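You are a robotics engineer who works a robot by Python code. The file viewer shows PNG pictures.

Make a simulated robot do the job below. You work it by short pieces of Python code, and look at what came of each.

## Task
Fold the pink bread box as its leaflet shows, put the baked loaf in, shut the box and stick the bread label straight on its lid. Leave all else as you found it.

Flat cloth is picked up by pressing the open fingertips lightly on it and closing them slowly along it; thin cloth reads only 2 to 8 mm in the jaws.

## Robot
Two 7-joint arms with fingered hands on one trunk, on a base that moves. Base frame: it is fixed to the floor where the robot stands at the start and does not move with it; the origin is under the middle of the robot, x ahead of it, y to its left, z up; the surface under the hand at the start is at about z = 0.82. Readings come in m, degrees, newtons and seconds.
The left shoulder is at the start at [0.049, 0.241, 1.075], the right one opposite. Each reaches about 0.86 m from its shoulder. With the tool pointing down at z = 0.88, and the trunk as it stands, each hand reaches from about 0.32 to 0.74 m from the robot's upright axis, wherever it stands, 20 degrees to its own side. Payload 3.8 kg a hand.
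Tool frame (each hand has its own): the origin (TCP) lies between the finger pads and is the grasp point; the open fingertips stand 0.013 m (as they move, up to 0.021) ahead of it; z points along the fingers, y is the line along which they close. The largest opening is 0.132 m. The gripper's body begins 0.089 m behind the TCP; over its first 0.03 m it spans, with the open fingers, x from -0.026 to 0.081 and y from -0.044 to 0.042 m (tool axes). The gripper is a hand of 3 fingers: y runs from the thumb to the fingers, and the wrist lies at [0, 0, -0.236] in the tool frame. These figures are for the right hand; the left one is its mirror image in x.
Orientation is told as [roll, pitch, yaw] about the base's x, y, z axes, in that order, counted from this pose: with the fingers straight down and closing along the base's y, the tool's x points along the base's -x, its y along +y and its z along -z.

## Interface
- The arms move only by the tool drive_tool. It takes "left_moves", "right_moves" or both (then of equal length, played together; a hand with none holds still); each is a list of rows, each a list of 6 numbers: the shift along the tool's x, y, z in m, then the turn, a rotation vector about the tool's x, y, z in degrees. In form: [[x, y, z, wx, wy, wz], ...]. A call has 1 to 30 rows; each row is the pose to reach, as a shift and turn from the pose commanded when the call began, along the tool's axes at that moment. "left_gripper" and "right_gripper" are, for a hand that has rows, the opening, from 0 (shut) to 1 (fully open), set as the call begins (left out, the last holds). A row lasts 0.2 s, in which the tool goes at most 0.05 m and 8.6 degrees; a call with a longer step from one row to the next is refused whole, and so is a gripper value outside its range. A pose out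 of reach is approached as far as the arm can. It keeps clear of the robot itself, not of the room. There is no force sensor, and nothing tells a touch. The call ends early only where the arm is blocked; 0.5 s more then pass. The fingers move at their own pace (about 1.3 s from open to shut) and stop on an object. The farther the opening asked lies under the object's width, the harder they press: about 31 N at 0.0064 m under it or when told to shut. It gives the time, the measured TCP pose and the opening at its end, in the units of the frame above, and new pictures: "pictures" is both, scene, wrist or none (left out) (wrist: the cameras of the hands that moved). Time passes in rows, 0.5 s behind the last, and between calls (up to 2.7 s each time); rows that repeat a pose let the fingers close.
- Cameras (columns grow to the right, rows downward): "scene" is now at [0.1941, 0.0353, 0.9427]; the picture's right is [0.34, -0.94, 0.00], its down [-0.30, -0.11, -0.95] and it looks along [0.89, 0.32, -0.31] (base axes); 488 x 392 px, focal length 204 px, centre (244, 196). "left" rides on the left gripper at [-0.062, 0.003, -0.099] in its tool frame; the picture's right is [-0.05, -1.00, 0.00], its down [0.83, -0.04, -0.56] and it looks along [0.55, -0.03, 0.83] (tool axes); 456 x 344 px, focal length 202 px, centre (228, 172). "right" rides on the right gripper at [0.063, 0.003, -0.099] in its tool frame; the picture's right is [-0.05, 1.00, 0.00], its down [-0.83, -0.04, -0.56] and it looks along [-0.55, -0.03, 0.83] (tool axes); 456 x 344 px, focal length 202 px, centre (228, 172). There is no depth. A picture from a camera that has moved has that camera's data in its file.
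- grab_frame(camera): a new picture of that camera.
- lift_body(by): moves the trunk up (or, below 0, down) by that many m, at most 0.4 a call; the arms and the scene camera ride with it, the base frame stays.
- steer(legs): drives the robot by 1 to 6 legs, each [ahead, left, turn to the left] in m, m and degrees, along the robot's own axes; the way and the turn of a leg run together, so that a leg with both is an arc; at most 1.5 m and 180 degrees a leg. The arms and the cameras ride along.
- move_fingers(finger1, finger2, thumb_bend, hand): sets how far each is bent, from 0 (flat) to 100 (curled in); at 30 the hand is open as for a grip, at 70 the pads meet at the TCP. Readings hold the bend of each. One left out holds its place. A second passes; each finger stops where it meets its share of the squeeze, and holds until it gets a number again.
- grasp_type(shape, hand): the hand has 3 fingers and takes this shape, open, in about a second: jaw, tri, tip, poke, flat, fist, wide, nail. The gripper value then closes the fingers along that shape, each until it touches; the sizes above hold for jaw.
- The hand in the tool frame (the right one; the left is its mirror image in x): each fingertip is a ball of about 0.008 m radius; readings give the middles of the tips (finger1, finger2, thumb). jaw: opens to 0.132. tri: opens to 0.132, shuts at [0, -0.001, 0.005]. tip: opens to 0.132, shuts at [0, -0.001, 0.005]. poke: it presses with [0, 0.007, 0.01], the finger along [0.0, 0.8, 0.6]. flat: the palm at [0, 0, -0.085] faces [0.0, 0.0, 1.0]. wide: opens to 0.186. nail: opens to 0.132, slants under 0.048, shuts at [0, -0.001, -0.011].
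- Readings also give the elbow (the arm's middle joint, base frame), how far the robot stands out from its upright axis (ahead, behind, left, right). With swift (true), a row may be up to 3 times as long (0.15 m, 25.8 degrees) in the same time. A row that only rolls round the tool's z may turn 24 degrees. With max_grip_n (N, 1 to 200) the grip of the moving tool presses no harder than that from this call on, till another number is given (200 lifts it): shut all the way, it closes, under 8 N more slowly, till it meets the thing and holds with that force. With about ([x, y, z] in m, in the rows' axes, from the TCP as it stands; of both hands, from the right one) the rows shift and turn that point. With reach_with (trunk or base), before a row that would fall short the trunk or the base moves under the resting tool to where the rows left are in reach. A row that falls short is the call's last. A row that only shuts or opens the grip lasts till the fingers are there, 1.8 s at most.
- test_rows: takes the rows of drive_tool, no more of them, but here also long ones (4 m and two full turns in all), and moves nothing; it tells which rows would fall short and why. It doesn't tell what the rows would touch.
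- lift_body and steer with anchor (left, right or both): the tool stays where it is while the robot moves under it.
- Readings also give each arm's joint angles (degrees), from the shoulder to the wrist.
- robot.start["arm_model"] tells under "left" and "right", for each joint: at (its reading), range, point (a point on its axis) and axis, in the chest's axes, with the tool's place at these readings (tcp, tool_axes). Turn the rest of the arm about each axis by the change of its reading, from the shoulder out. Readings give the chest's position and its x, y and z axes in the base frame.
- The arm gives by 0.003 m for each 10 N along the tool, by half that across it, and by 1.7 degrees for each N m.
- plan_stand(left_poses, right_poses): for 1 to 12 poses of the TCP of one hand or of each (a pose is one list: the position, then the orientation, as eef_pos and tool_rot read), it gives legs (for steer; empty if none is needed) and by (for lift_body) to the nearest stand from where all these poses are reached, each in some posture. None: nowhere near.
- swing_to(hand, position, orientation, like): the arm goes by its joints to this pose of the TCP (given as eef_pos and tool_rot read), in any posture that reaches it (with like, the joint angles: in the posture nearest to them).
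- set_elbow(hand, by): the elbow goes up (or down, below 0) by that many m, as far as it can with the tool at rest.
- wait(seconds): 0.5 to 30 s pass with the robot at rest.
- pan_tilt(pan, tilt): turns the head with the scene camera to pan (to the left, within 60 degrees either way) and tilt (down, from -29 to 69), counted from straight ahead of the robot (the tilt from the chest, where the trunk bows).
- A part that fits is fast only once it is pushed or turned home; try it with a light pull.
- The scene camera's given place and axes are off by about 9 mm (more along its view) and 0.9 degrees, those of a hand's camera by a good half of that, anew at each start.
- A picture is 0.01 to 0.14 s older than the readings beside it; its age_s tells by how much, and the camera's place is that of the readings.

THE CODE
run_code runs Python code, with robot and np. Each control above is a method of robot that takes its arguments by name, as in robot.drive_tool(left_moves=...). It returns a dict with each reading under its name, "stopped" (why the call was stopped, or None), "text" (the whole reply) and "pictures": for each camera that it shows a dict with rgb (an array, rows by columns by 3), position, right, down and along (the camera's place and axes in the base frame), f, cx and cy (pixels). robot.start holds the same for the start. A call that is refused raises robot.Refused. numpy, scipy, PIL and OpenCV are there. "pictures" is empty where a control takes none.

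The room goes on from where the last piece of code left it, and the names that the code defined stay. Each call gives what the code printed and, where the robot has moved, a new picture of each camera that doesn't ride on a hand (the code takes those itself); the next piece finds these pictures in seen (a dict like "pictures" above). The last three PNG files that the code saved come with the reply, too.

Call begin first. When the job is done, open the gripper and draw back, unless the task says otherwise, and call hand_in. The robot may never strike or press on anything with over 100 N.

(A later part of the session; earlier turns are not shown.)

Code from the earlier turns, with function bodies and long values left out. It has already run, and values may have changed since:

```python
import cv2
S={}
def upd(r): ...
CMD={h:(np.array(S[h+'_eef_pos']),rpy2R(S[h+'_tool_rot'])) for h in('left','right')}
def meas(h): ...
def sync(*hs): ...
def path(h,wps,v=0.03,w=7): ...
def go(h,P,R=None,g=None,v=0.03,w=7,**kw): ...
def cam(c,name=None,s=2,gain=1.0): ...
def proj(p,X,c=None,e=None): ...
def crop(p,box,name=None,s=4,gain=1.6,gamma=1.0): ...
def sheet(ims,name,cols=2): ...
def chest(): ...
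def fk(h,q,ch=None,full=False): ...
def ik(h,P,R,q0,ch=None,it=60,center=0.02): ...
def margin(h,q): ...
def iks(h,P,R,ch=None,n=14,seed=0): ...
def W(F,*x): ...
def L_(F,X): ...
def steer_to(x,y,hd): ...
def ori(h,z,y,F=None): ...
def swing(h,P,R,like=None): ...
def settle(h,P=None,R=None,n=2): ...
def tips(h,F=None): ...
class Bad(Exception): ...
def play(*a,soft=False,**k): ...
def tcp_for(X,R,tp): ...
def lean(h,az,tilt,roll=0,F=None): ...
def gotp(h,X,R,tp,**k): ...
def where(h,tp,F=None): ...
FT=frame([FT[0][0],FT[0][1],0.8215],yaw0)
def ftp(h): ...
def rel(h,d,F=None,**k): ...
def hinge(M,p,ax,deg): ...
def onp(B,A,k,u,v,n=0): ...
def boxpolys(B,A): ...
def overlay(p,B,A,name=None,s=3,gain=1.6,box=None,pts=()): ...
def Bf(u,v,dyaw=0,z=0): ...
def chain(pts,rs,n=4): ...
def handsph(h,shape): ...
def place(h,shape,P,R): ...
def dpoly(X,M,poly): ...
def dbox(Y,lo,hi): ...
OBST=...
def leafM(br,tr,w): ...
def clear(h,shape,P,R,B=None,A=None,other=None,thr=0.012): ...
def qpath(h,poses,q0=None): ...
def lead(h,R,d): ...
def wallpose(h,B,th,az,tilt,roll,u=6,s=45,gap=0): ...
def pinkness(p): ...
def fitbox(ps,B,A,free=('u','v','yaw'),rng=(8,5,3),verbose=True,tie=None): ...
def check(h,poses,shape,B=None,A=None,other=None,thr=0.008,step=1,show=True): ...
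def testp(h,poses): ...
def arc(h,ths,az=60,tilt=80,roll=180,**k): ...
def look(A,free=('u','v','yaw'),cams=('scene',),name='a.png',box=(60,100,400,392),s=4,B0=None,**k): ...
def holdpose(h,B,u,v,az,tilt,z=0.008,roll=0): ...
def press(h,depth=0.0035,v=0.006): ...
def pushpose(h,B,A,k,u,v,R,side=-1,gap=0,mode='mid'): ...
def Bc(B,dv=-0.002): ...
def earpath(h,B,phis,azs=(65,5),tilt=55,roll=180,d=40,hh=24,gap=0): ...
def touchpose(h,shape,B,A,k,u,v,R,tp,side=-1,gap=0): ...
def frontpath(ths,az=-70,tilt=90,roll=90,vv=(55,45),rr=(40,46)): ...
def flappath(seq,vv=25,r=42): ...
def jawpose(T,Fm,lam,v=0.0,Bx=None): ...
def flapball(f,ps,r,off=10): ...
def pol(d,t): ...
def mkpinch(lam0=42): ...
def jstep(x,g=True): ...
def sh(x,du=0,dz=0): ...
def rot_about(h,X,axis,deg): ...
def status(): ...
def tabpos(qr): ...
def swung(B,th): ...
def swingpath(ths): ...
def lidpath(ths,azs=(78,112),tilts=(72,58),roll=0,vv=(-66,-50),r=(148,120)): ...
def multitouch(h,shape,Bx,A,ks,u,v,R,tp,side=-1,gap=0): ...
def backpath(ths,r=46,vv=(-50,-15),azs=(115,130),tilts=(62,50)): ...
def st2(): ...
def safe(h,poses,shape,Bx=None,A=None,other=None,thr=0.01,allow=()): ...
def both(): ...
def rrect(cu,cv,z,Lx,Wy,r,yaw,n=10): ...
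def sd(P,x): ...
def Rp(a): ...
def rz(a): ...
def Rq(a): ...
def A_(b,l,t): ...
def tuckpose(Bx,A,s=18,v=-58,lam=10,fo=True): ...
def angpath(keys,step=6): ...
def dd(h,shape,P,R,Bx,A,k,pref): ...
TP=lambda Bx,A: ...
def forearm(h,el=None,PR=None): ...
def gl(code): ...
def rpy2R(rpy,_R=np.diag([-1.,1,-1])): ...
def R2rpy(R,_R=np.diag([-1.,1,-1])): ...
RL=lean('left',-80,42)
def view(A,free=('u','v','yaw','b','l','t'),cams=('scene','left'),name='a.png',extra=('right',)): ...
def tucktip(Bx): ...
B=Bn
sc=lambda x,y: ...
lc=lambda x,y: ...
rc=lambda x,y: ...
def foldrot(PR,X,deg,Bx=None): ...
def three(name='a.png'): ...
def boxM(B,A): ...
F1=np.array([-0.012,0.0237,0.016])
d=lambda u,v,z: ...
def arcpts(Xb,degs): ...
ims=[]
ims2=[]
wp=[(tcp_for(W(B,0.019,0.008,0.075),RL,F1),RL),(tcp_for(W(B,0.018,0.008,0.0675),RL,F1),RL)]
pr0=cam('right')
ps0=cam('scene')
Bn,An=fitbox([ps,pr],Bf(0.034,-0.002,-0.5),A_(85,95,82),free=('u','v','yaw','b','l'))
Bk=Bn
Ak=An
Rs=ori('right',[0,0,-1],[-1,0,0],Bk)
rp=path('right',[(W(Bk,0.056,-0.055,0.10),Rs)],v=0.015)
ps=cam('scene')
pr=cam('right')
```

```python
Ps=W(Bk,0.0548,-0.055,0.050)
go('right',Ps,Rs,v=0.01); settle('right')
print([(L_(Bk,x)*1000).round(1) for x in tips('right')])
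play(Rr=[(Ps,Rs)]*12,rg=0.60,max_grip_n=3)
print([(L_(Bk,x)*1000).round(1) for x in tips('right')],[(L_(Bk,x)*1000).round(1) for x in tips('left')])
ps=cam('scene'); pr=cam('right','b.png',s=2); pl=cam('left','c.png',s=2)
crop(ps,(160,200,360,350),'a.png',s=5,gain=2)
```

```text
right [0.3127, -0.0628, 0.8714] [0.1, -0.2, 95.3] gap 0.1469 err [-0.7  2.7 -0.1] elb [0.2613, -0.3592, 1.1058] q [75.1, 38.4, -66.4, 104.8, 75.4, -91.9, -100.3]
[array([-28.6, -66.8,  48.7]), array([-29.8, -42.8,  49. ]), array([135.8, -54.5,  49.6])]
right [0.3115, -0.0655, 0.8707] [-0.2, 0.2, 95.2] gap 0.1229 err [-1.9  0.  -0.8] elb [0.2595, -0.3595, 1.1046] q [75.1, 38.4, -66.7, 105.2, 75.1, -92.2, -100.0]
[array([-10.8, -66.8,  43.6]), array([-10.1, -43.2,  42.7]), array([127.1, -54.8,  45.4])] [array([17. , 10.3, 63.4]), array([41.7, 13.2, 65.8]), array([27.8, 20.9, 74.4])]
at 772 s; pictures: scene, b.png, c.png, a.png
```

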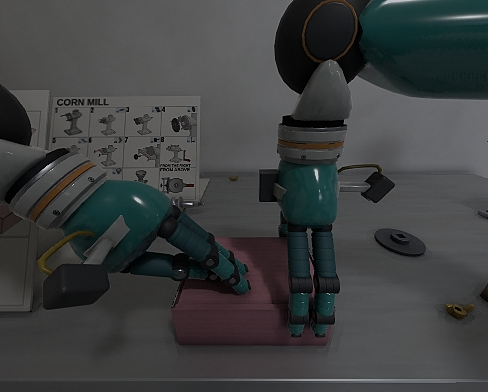

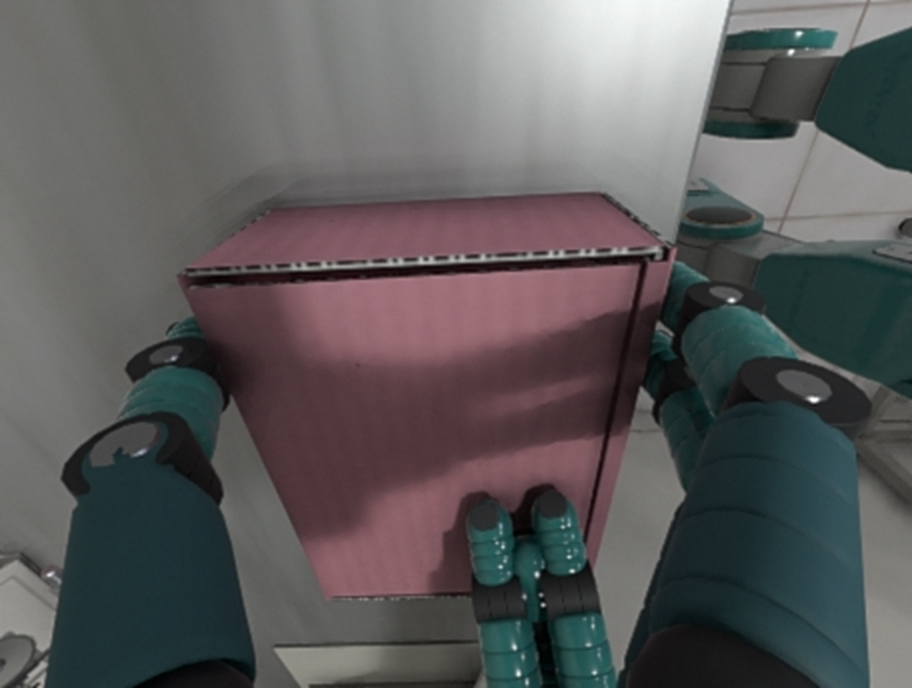

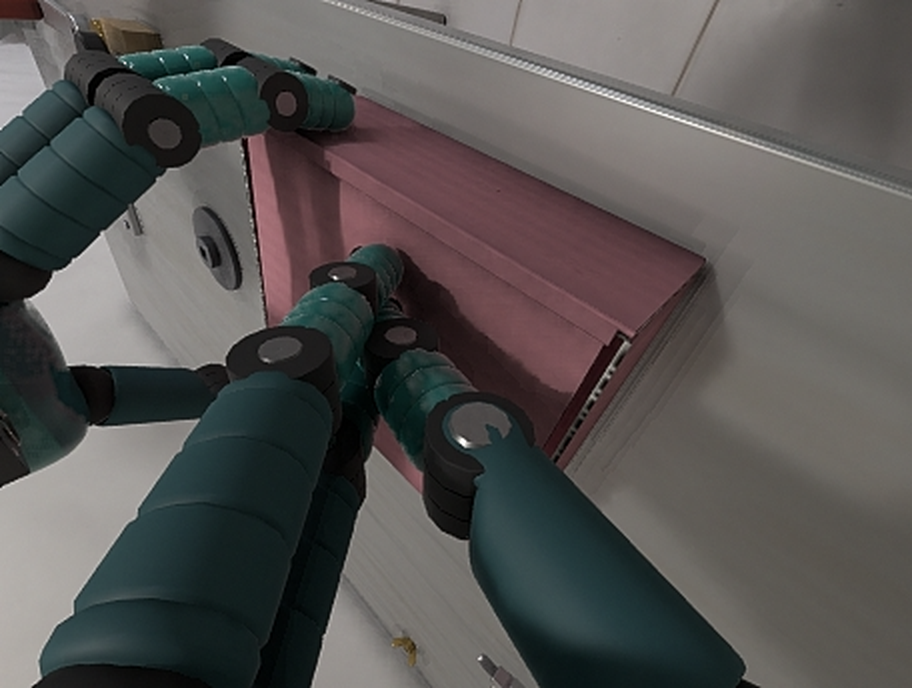

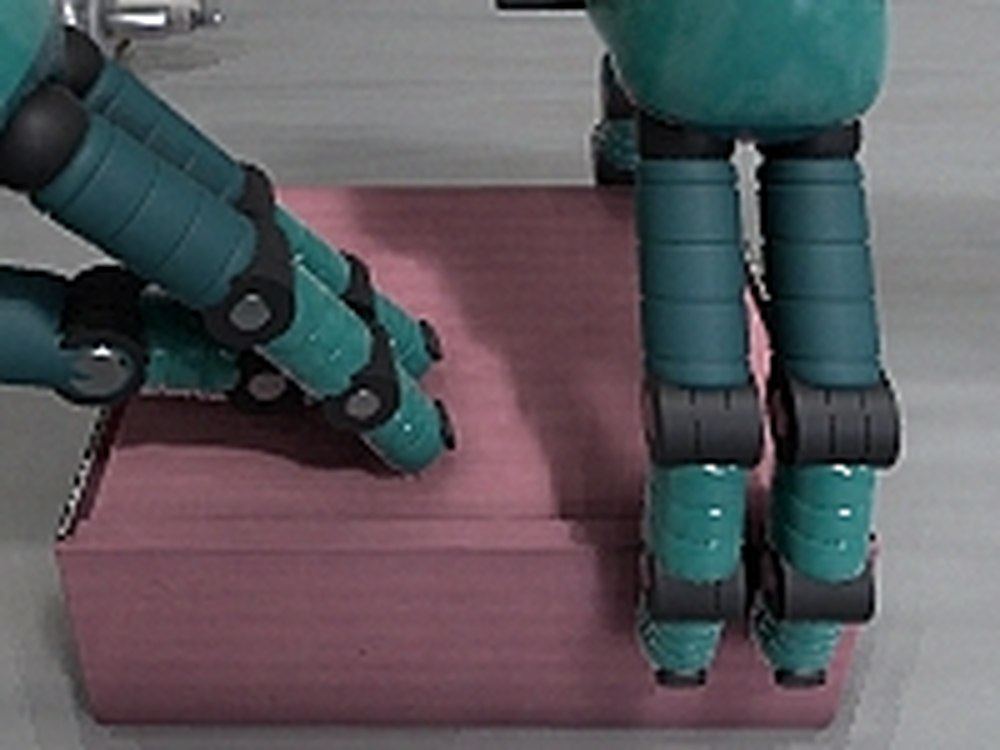

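```python
import time
sync('left')
go('left',CMD['left'][0]+np.array([0,0,0.003]),RL,v=0.001,quiet=True)
t0=time.time()
for i in range(4): upd(robot.wait(seconds=30))
print(time.time()-t0)
print([(L_(Bk,x)*1000).round(1) for x in tips('right')],[(L_(Bk,x)*1000).round(1) for x in tips('left')])
ps0=cam('scene'); pl0=cam('left')
sync('left')
go('left',CMD['left'][0]+np.array([0,0,0.008]),RL,v=0.001,quiet=True); upd(robot.wait(seconds=1))
print([(L_(Bk,x)*1000).round(1) for x in tips('left')])
ps=cam('scene'); pr=cam('right','b.png',s=2)
sheet([crop(p,(160,220,360,350),None,s=4,gain=2) for p in (ps0,ps)],'a.png',cols=2)
```

```text
163.86667704582214
[array([ -9.9, -66.5,  43.3]), array([ -9.7, -42.6,  42.8]), array([127.2, -54.8,  45.4])] [array([16.6, 10.9, 66.2]), array([41.3, 13.6, 68.9]), array([27.4, 21.4, 77.3])]
[array([16.2, 10.2, 75.8]), array([40.9, 13. , 78.3]), array([27. , 20.7, 86.9])]
at 895 s; pictures: scene, b.png, a.png
```

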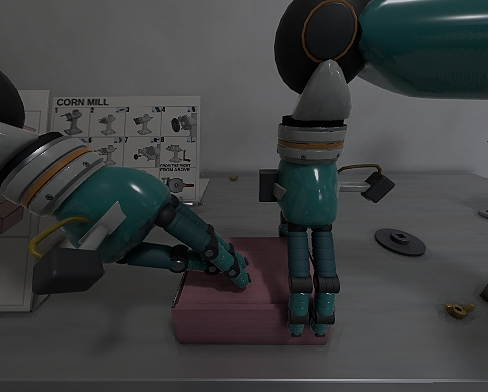

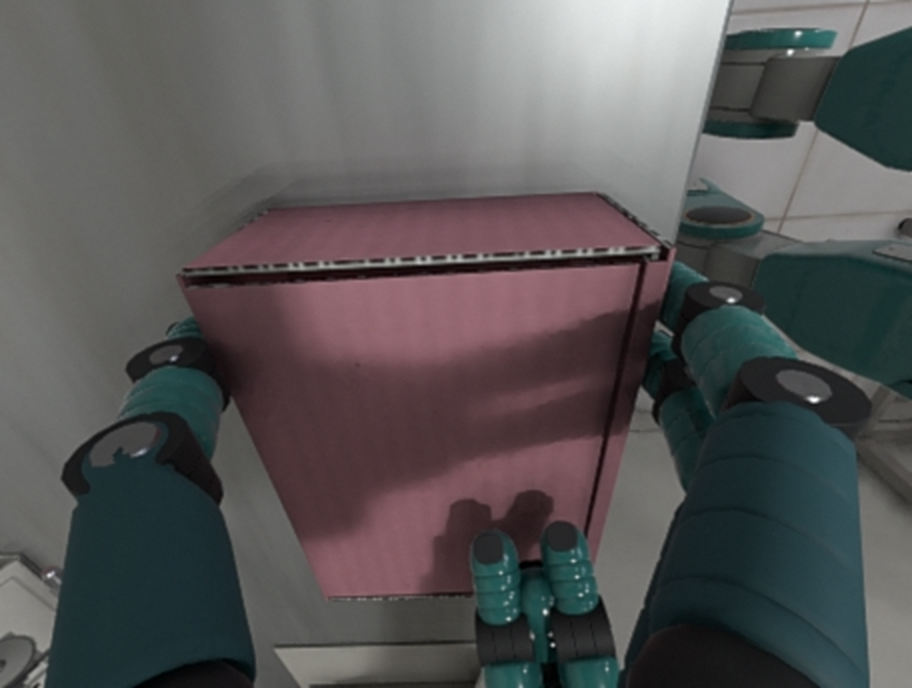

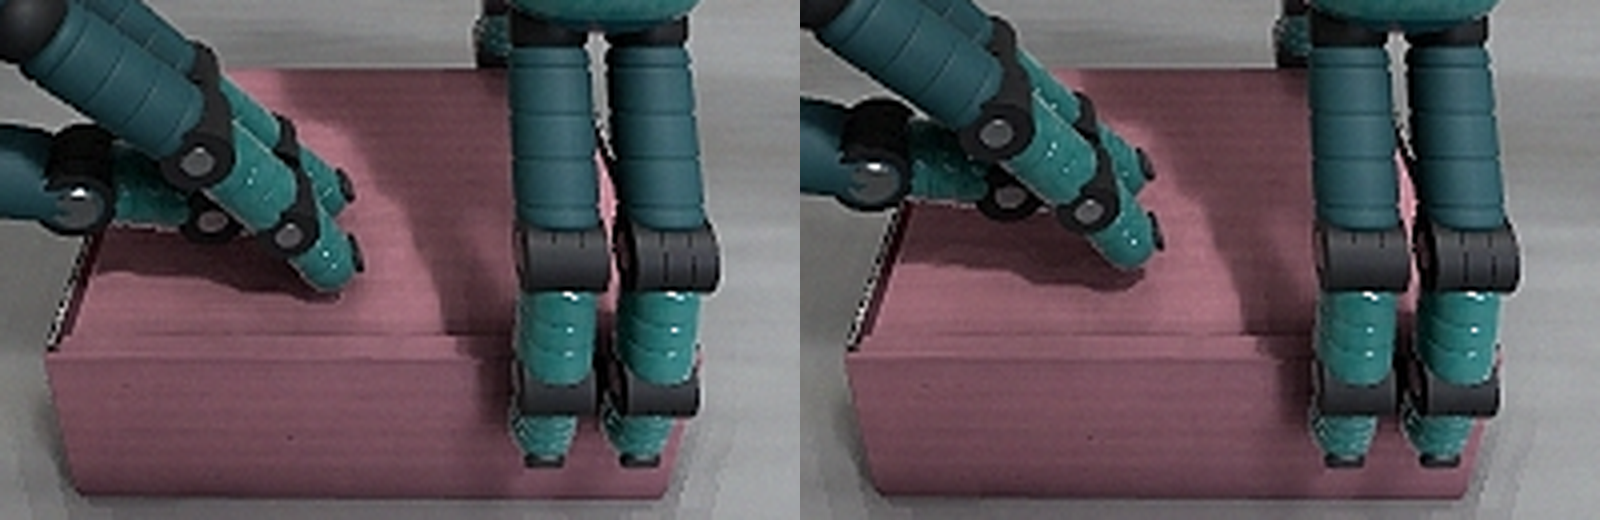

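```python
ims=[];ims2=[]
for g in (0.70,0.74,0.80):
    play(Rr=[CMD['right']]*4,rg=g,quiet=True); print(S['right_finger_gap'],[(L_(Bk,x)*1000).round(1) for x in tips('right')])
    ps=cam('scene'); pr=cam('right')
    ims.append(crop(ps,(160,220,360,350),None,s=3,gain=2)); ims2.append(crop(pr,(60,80,360,310),None,s=2,gain=1.2))
sheet(ims,'a.png',cols=3); sheet(ims2,'c.png',cols=3)
```

```text
0.1266 [array([-13.9, -66.7,  42.7]), array([-14.5, -42.7,  42.7]), array([131.2, -54.5,  46.8])]
0.136 [array([-22.7, -67.1,  45.3]), array([-22.1, -42.7,  45.8]), array([130.4, -55. ,  46.7])]
0.1477 [array([-28.6, -66.8,  50.3]), array([-29.9, -43.2,  49.5]), array([136.2, -54.9,  49.3])]
at 900 s; pictures: scene, a.png, c.png
```

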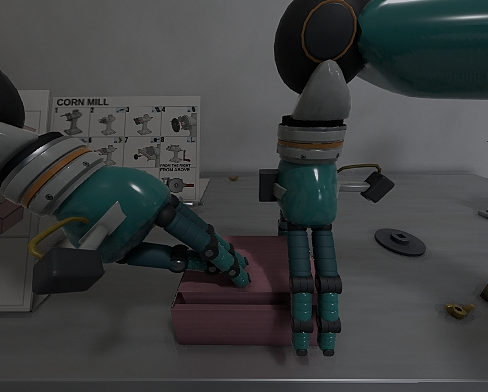

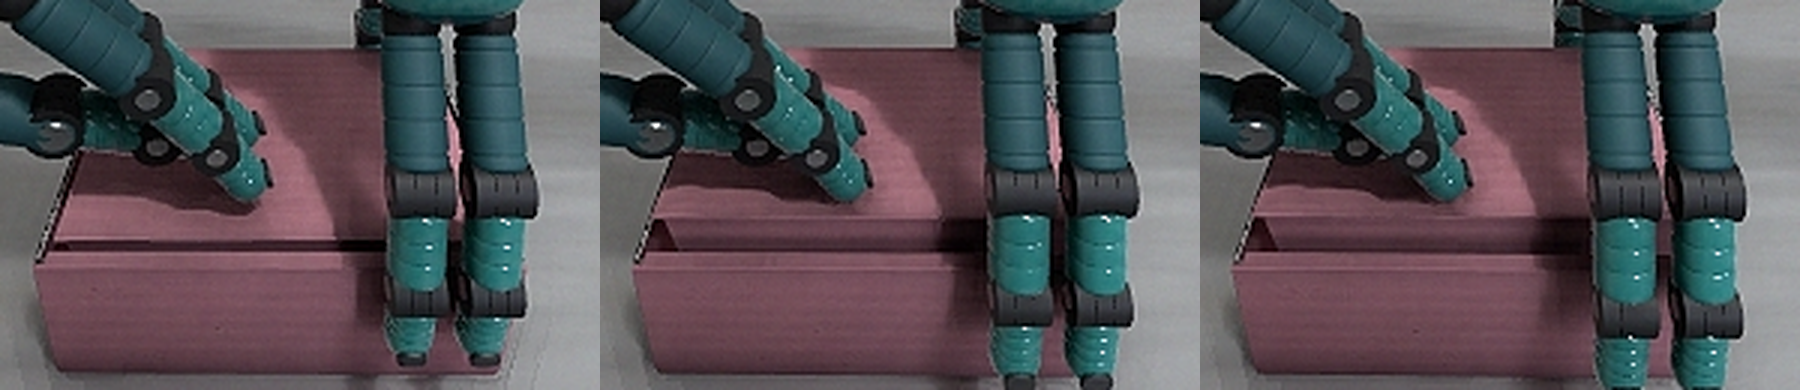

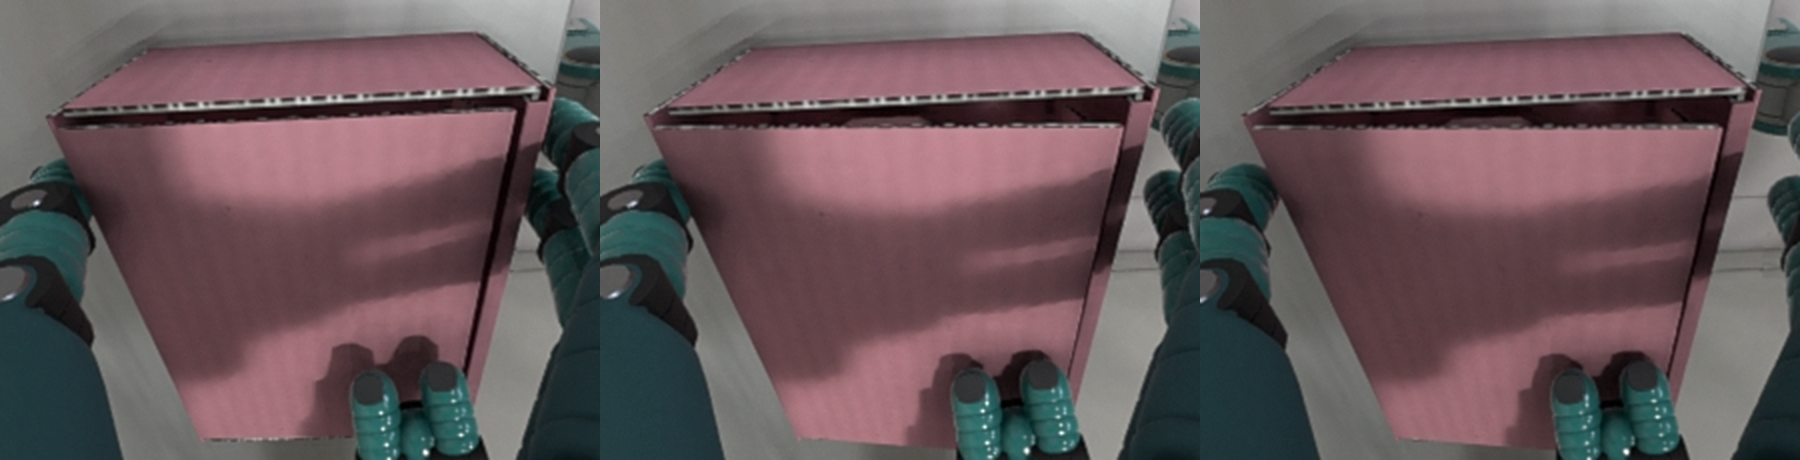

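```python
go('right',W(Bk,0.056,-0.06,0.11),Rs,v=0.015,quiet=True)
upd(robot.grasp_type(shape='jaw',hand='right')); sync('right')
# side view: camera looks along +v, 12 deg down; camera under the hand
t=np.radians(46); Rside=ori('right',[0,np.cos(t),-np.sin(t)],[-1,0,0],Bk)
def campose(C,R,h='right'): return C-R@np.array([0.063 if h=='right' else -0.062,0.003,-0.099])
Pside=campose(W(Bk,0.055,-0.235,0.105),Rside); print(L_(Bk,Pside),(FT[1].T@Rside).round(2))
rp=path('right',[(W(Bk,0.056,-0.13,0.12),Rs),(Pside+[0,0,0.02],Rside),(Pside,Rside)],v=0.02)
check('right',rp,1.0,Bk,Ak,other=('flat',*meas('left')),thr=0.025); print(forearm('right',PR=rp[-1]))
safe('right',rp,1.0,Bk,Ak,other=('flat',*meas('left')),thr=0.012)
play(Rr=rp,rg=1.0); settle('right')
ps=cam('scene'); pr=cam('right','b.png',s=2)
crop(ps,(160,200,360,350),'a.png',s=5,gain=2)
```

```text
[ 0.058  -0.1209  0.0775] [[-0.01 -1.    0.  ]
 [-0.72  0.01  0.69]
 [-0.69  0.   -0.72]]
right n 12 ik err 0.0000 ang 0.0 margin 28 end q [  38.   57.  -31.  110.   96.  -68. -138.]
('forearm', [], 'elbow', array([ 0.012, -0.349,  0.313]))
right [0.3219, -0.1313, 0.8982] [-0.7, -44.4, 95.7] gap 0.1318 err [-0.6 -0.4 -0.8] elb [0.1371, -0.5209, 1.0675] q [43.7, 63.2, -41.1, 110.5, 101.5, -59.2, -139.6]
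at 907 s; pictures: scene, b.png, a.png
```

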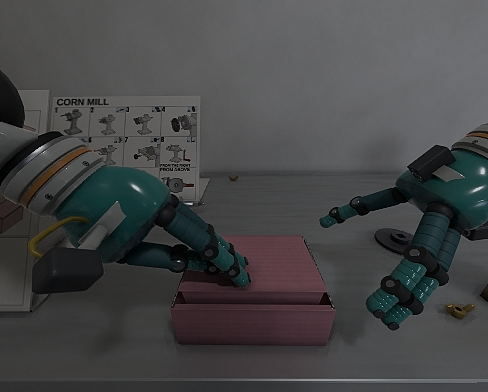

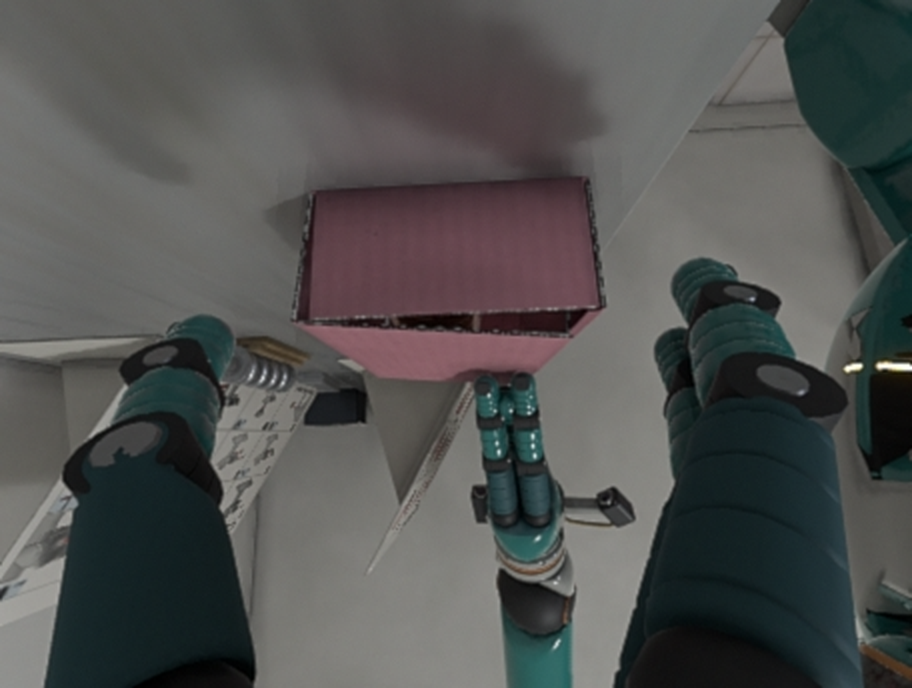

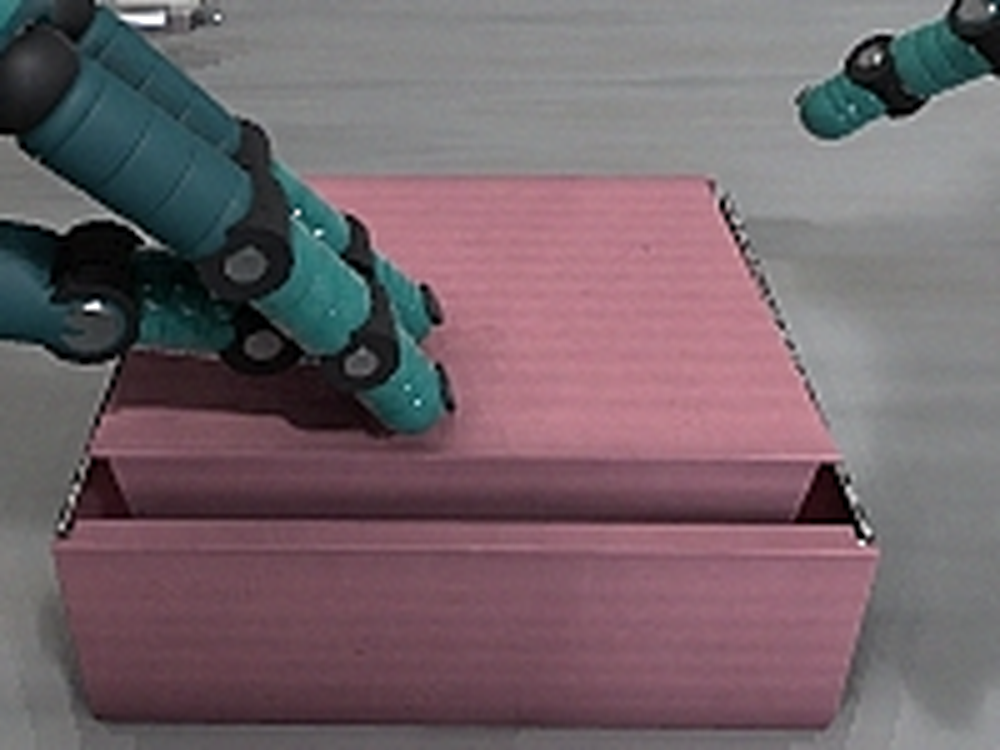

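```python
from PIL import Image, ImageDraw
def side(p,Bx,v=-0.079,ur=(-15,150),zr=(-5,105),s=5,gain=2.0,name=None,grid=10):
    us=np.arange(ur[0],ur[1],1/s); zs=np.arange(zr[1],zr[0],-1/s); U,Z=np.meshgrid(us,zs)
    X=Bx[0]+np.stack([U/1000,np.full_like(U,v),Z/1000],-1).reshape(-1,3)@Bx[1].T
    xy=proj(p,X).reshape(*U.shape,2).astype(np.float32)-0.5
    im=cv2.remap(p['rgb'],xy[...,0],xy[...,1],cv2.INTER_CUBIC); im=Image.fromarray(np.clip(im*gain,0,255).astype(np.uint8)); dr=ImageDraw.Draw(im)
    for u in range(int(np.ceil(ur[0]/grid))*grid,ur[1],grid):
        dr.text(((u-ur[0])*s+2,0),str(u),fill=(255,255,0))
        for z in range(int(np.ceil(zr[0]/grid))*grid,zr[1],grid):
            x,y=(u-ur[0])*s,(zr[1]-z)*s; dr.line([x-2,y,x+2,y],fill=(255,255,0)); dr.line([x,y-2,x,y+2],fill=(255,255,0))
    for z in range(int(np.ceil(zr[0]/grid))*grid,zr[1],grid): dr.text((0,(zr[1]-z)*s-10),str(z),fill=(255,255,0))
    if name: im.save(name)
    return im
print(type(crop(ps,(160,200,360,350),None)))
Bk,Ak=fitbox([ps,pr],Bf(0.036,-0.003,0),A_(85,90,85),free=('u','v','yaw','b','l'))
ims=[side(pr,Bk)]
sync('left')
for k in range(3):
    go('left',CMD['left'][0]+np.array([0,0,0.006])+d(0.0025,0,0),RL,v=0.0012,quiet=True); upd(robot.wait(seconds=1)); print([(L_(Bk,x)*1000).round(1) for x in tips('left')])
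    ps=cam('scene'); pr=cam('right'); _,Ak=fitbox([ps,pr],Bk,Ak,free=('b','l'))
    ims.append(side(pr,Bk))
sheet(ims,'a.png',cols=2); crop(ps,(160,200,360,350),'b.png',s=5,gain=2)
```

```text
<class 'PIL.Image.Image'>
fit {'u': 35.4, 'v': -2.8, 'yaw': -0.7, 'b': 86.2, 'l': 89.8} med 0.42 {'floor': 55, 'sL': 23, 'eL': 7, 'f': 96, 'r': 33, 'b': 68, 'l': 103, 'sR': 46, 'eR': 5, 'i': 2, 't': 4}
[array([16.7,  9.5, 80.7]), array([41.4, 12.4, 83.2]), array([27.5, 20. , 91.8])]
fit {'b': 83.2, 'l': 90.0} med 0.36 {'floor': 55, 'sL': 15, 'eL': 6, 'f': 94, 'r': 31, 'b': 66, 'l': 117, 'sR': 41, 'eR': 5, 'i': 2, 't': 19}
[array([21.2,  9.5, 84.2]), array([45.9, 12.4, 86.7]), array([32. , 20. , 95.3])]
fit {'b': 81.1, 'l': 89.3} med 0.41 {'floor': 53, 'sL': 14, 'eL': 6, 'f': 92, 'r': 23, 'b': 66, 'l': 119, 't': 22, 'sR': 38, 'eR': 5}
[array([22.7,  8.8, 91.9]), array([47.4, 11.7, 94.4]), array([ 33.5,  19.3, 103. ])]
fit {'b': 79.0, 'l': 87.3} med 0.37 {'floor': 54, 'sL': 16, 'eL': 6, 'f': 89, 'r': 24, 'b': 60, 'l': 111, 't': 23, 'sR': 35, 'eR': 5}
at 915 s; pictures: scene, a.png, b.png
```

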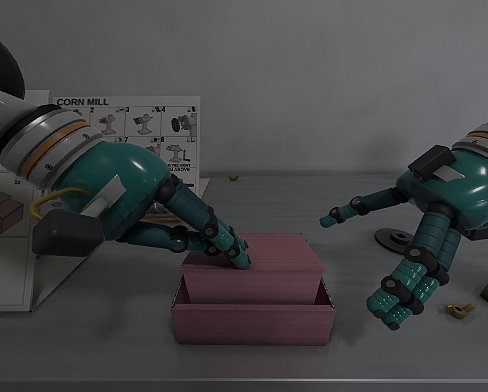

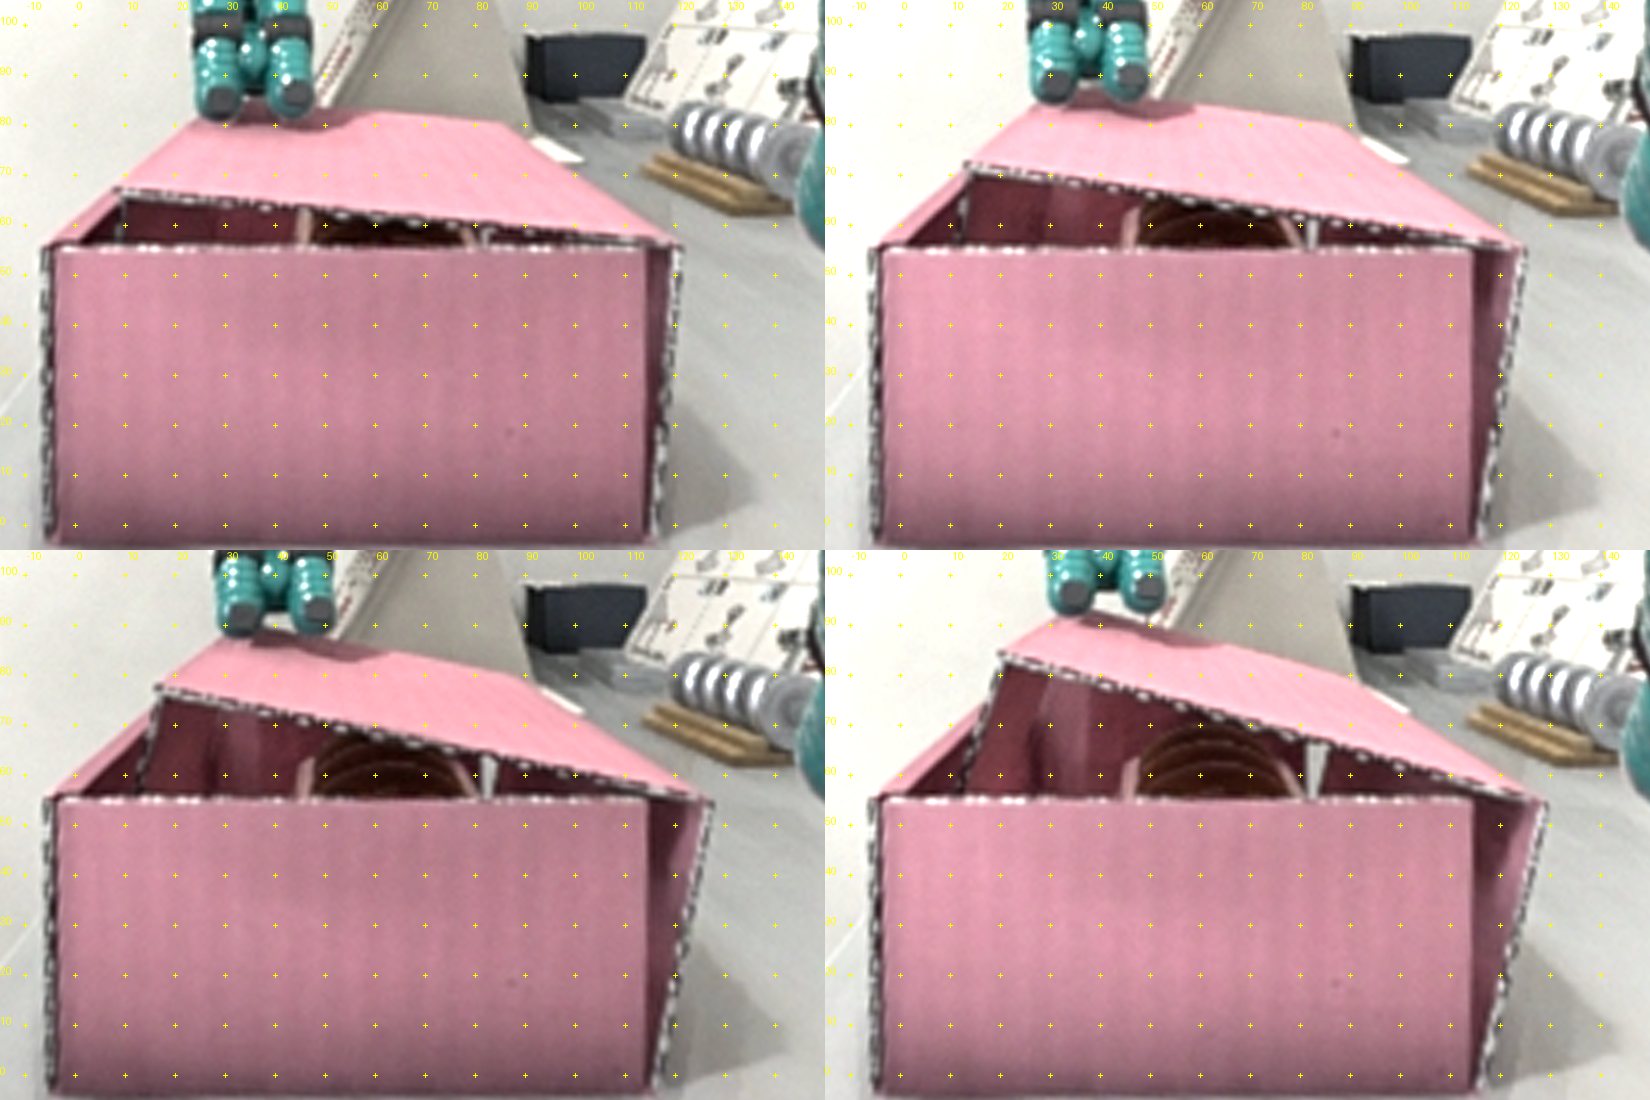

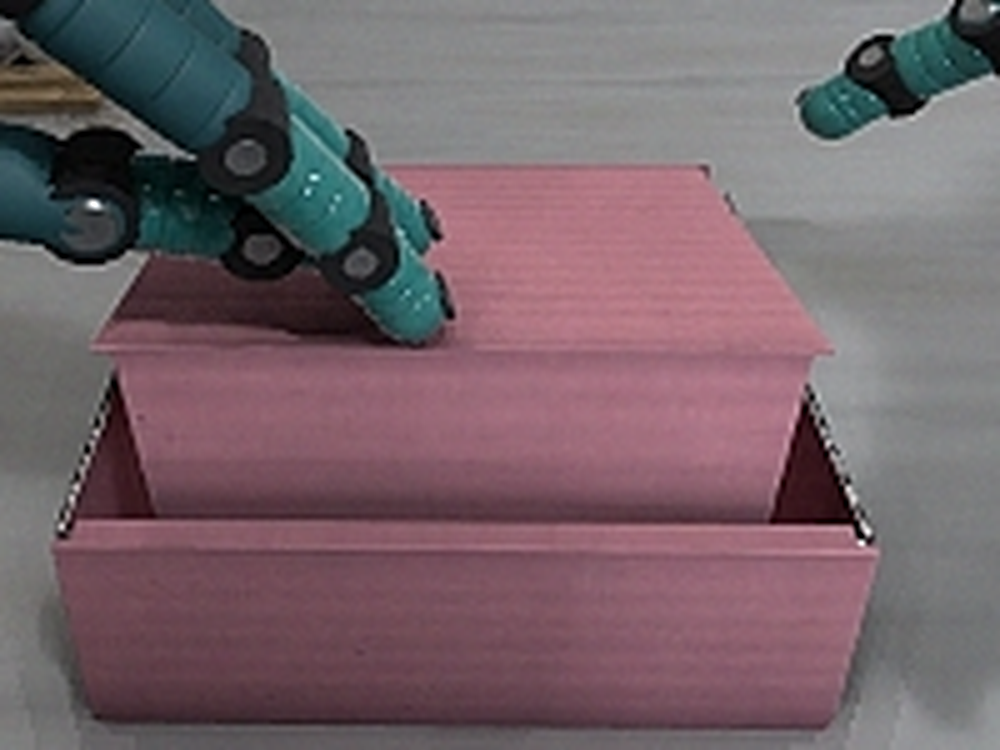

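```python
ims=[]
for k in range(4):
    go('left',CMD['left'][0]+np.array([0,0,0.008])+d(0.006,0,0),RL,v=0.0015,quiet=True); upd(robot.wait(seconds=1)); print([(L_(Bk,x)*1000).round(1) for x in tips('left')])
    ps=cam('scene'); pr=cam('right'); _,Ak=fitbox([ps,pr],Bk,Ak,free=('b','l','t'),rng=(12,8,5,3))
    ims.append(side(pr,Bk,zr=(15,135)))
sheet(ims,'a.png',cols=2); crop(ps,(160,200,360,350),'b.png',s=5,gain=2)
```

```text
[array([29.9, 11.2, 99.8]), array([ 54.6,  14.2, 102.3]), array([ 40.7,  21.8, 110.9])]
fit {'b': 76.8, 'l': 84.2, 't': 84.9} med 0.44 {'floor': 54, 'sL': 25, 'eL': 6, 'f': 91, 'r': 26, 'b': 59, 'l': 117, 't': 28, 'sR': 33, 'eR': 5}
[array([ 35.9,   9.6, 109.6]), array([ 60.6,  12.6, 112. ]), array([ 46.8,  20.2, 120.6])]
fit {'b': 74.4, 'l': 81.6, 't': 82.0} med 0.66 {'floor': 51, 'sL': 39, 'eL': 6, 'f': 87, 'r': 23, 'b': 62, 'l': 112, 't': 28, 'sR': 30, 'eR': 5}
[array([ 42.2,  11.3, 115.3]), array([ 66.9,  14.2, 117.9]), array([ 53. ,  21.8, 126.4])]
fit {'b': 72.1, 'l': 82.6, 't': 78.4} med 0.78 {'floor': 54, 'sL': 43, 'eL': 6, 'f': 83, 'r': 18, 'b': 61, 'l': 107, 't': 43, 'sR': 34, 'eR': 5}
[array([ 46. ,  10. , 124.4]), array([ 70.7,  12.9, 127. ]), array([ 56.8,  20.5, 135.5])]
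fit {'b': 72.1, 'l': 82.6, 't': 78.4} med 0.78 {'floor': 51, 'sL': 43, 'eL': 6, 'f': 83, 'r': 18, 'b': 62, 'l': 106, 't': 43, 'sR': 36, 'eR': 5}
at 926 s; pictures: scene, a.png, b.png
```

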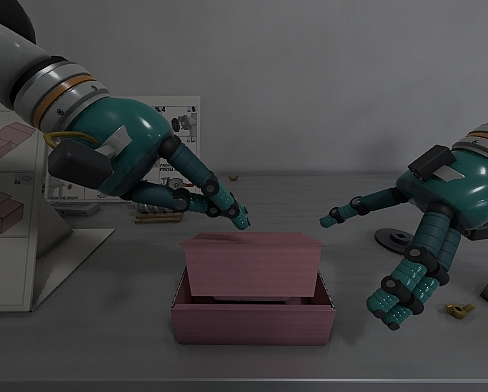

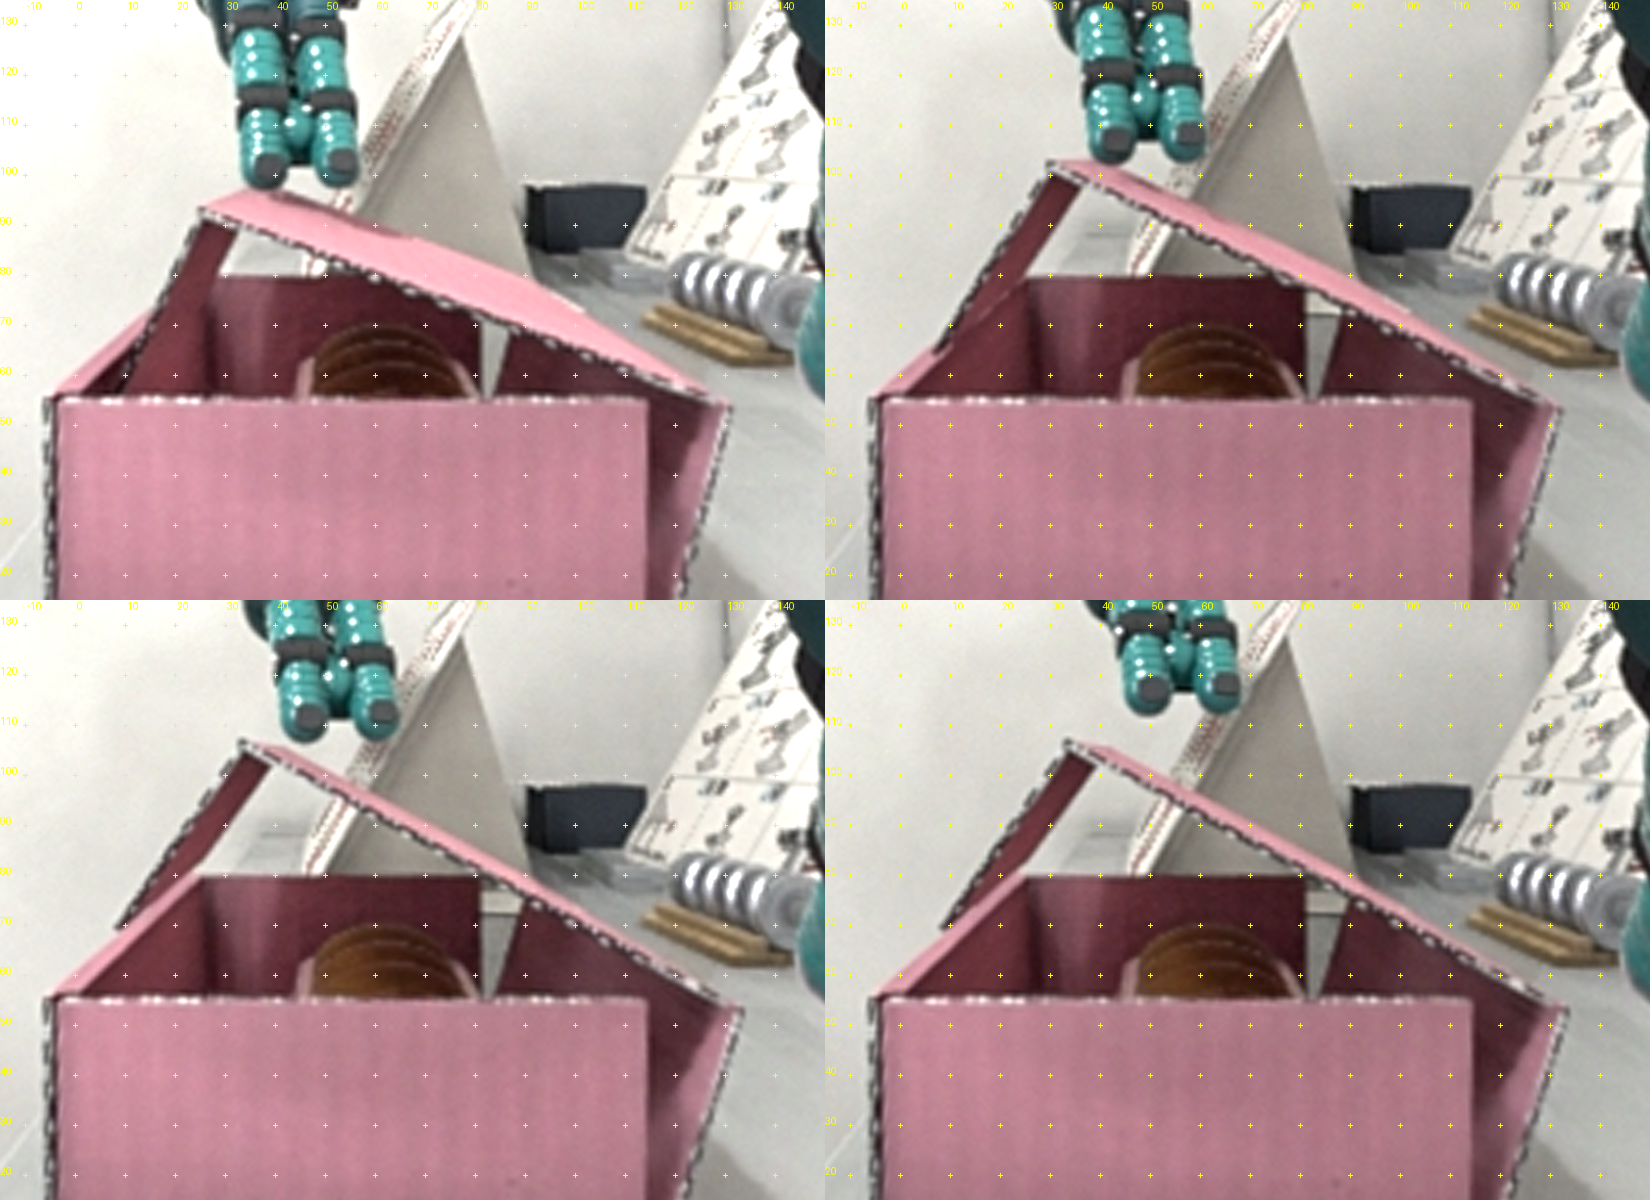

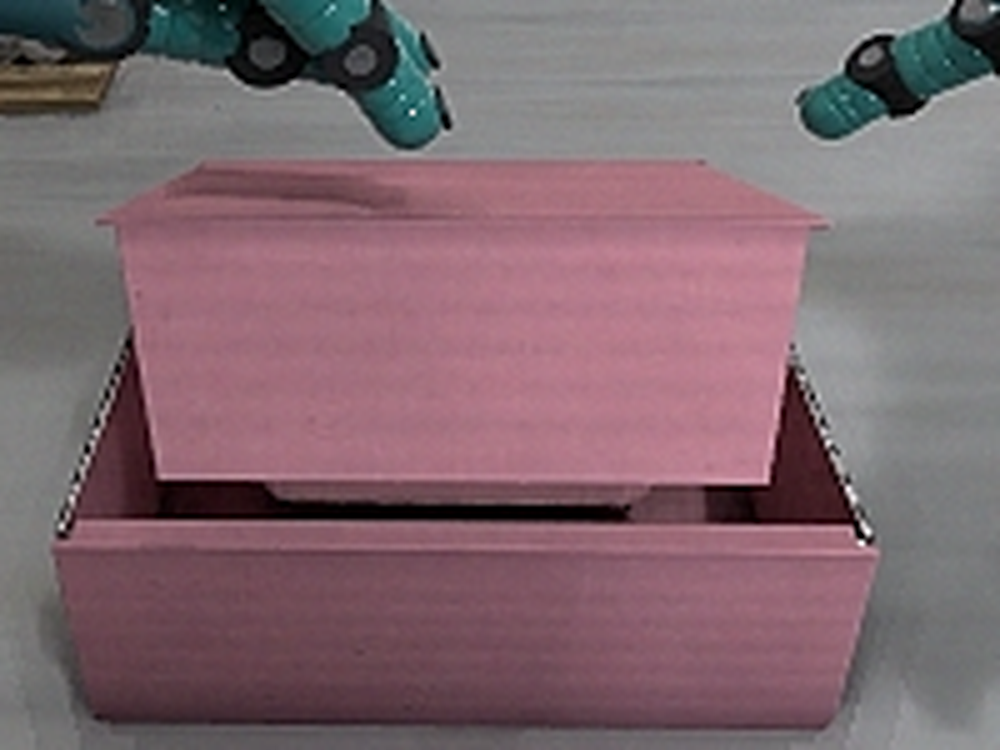

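```python
def TP(Bx,A,s=19,v=-56,lam=10):
    M=boxM(Bx,A)['t']; e1,e2,n=M[:3,0],M[:3,1],M[:3,2]; a=np.radians(lam)
    z=e2*np.cos(a)+e1*np.sin(a); y=-n
    R=np.array([np.cross(y,z),y,z]).T
    return onp(Bx,A,'t',283.5+s,v)-R@np.array([0,-0.0005,0.0045]),R
OBST['loafin']=((0.075,-0.065,0),(0.135,0.063,0.047))
Ak=A_(72.2,80.5,80.5)
PLw=W(FT,0.09,0.15,0.105)
lp=path('left',[(CMD['left'][0]+d(0,0.06,0.005),RL),(PLw+[0,0,0.01],RL),(PLw,RL)],v=0.02)
safe('left',lp,'flat',Bk,Ak,thr=0.008); play(L=lp)
r=upd(robot.set_elbow(hand='left',by=-0.08)); sync('left'); print(S['left_joint angles'],forearm('left'))
ps=cam('scene'); pr=cam('right'); pl=cam('left')
Bk,Ak=fitbox([ps,pr,pl],Bk,Ak,free=('u','v','yaw','b','l','t'))
G=TP(Bk,Ak); pre=(G[0]+d(0,-0.045,0.003),G[1])
rp=path('right',[(CMD['right'][0]+d(0,-0.01,0.02),None),pre],v=0.015)
check('right',rp,0.2,Bk,Ak,thr=0.015); print(testp('right',rp+[G]),clear('right',0.2,*G,Bk,Ak,thr=0.015))
sheet([overlay(p,Bk,Ak,None,s=2) for p in (ps,pr,pl)],'a.png',cols=2)
```

```text
left [0.2963, 0.141, 0.925] [42.0, 0.1, -164.2] gap 0.0 err [ 0.4 -1.3 -1.5] elb [0.0648, 0.4724, 1.245] q [91.5, 80.8, -102.6, 118.4, 126.0, -26.6, -53.6]
[62.1, 78.7, -65.3, 118.0, 108.1, -41.2, -40.2] ('forearm', [], 'elbow', array([-0.131,  0.52 ,  0.349]))
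fit {'u': 35.2, 'v': -2.7, 'yaw': -0.7, 'b': 75.1, 'l': 76.8, 't': 86.3} med 0.41 {'floor': 65, 'sL': 50, 'eL': 7, 'f': 93, 'r': 22, 'b': 93, 'l': 135, 't': 32, 'sR': 31, 'eR': 6}
right n 9 ik err 0.0000 ang 0.0 margin 31 end q [  18.   30.   -4.   98.  111.  -84. -133.]
every row is in reach ['sR/thm 11', 'l/thm 8', 't/f2tip 11']
at 929 s; pictures: scene, a.png
```

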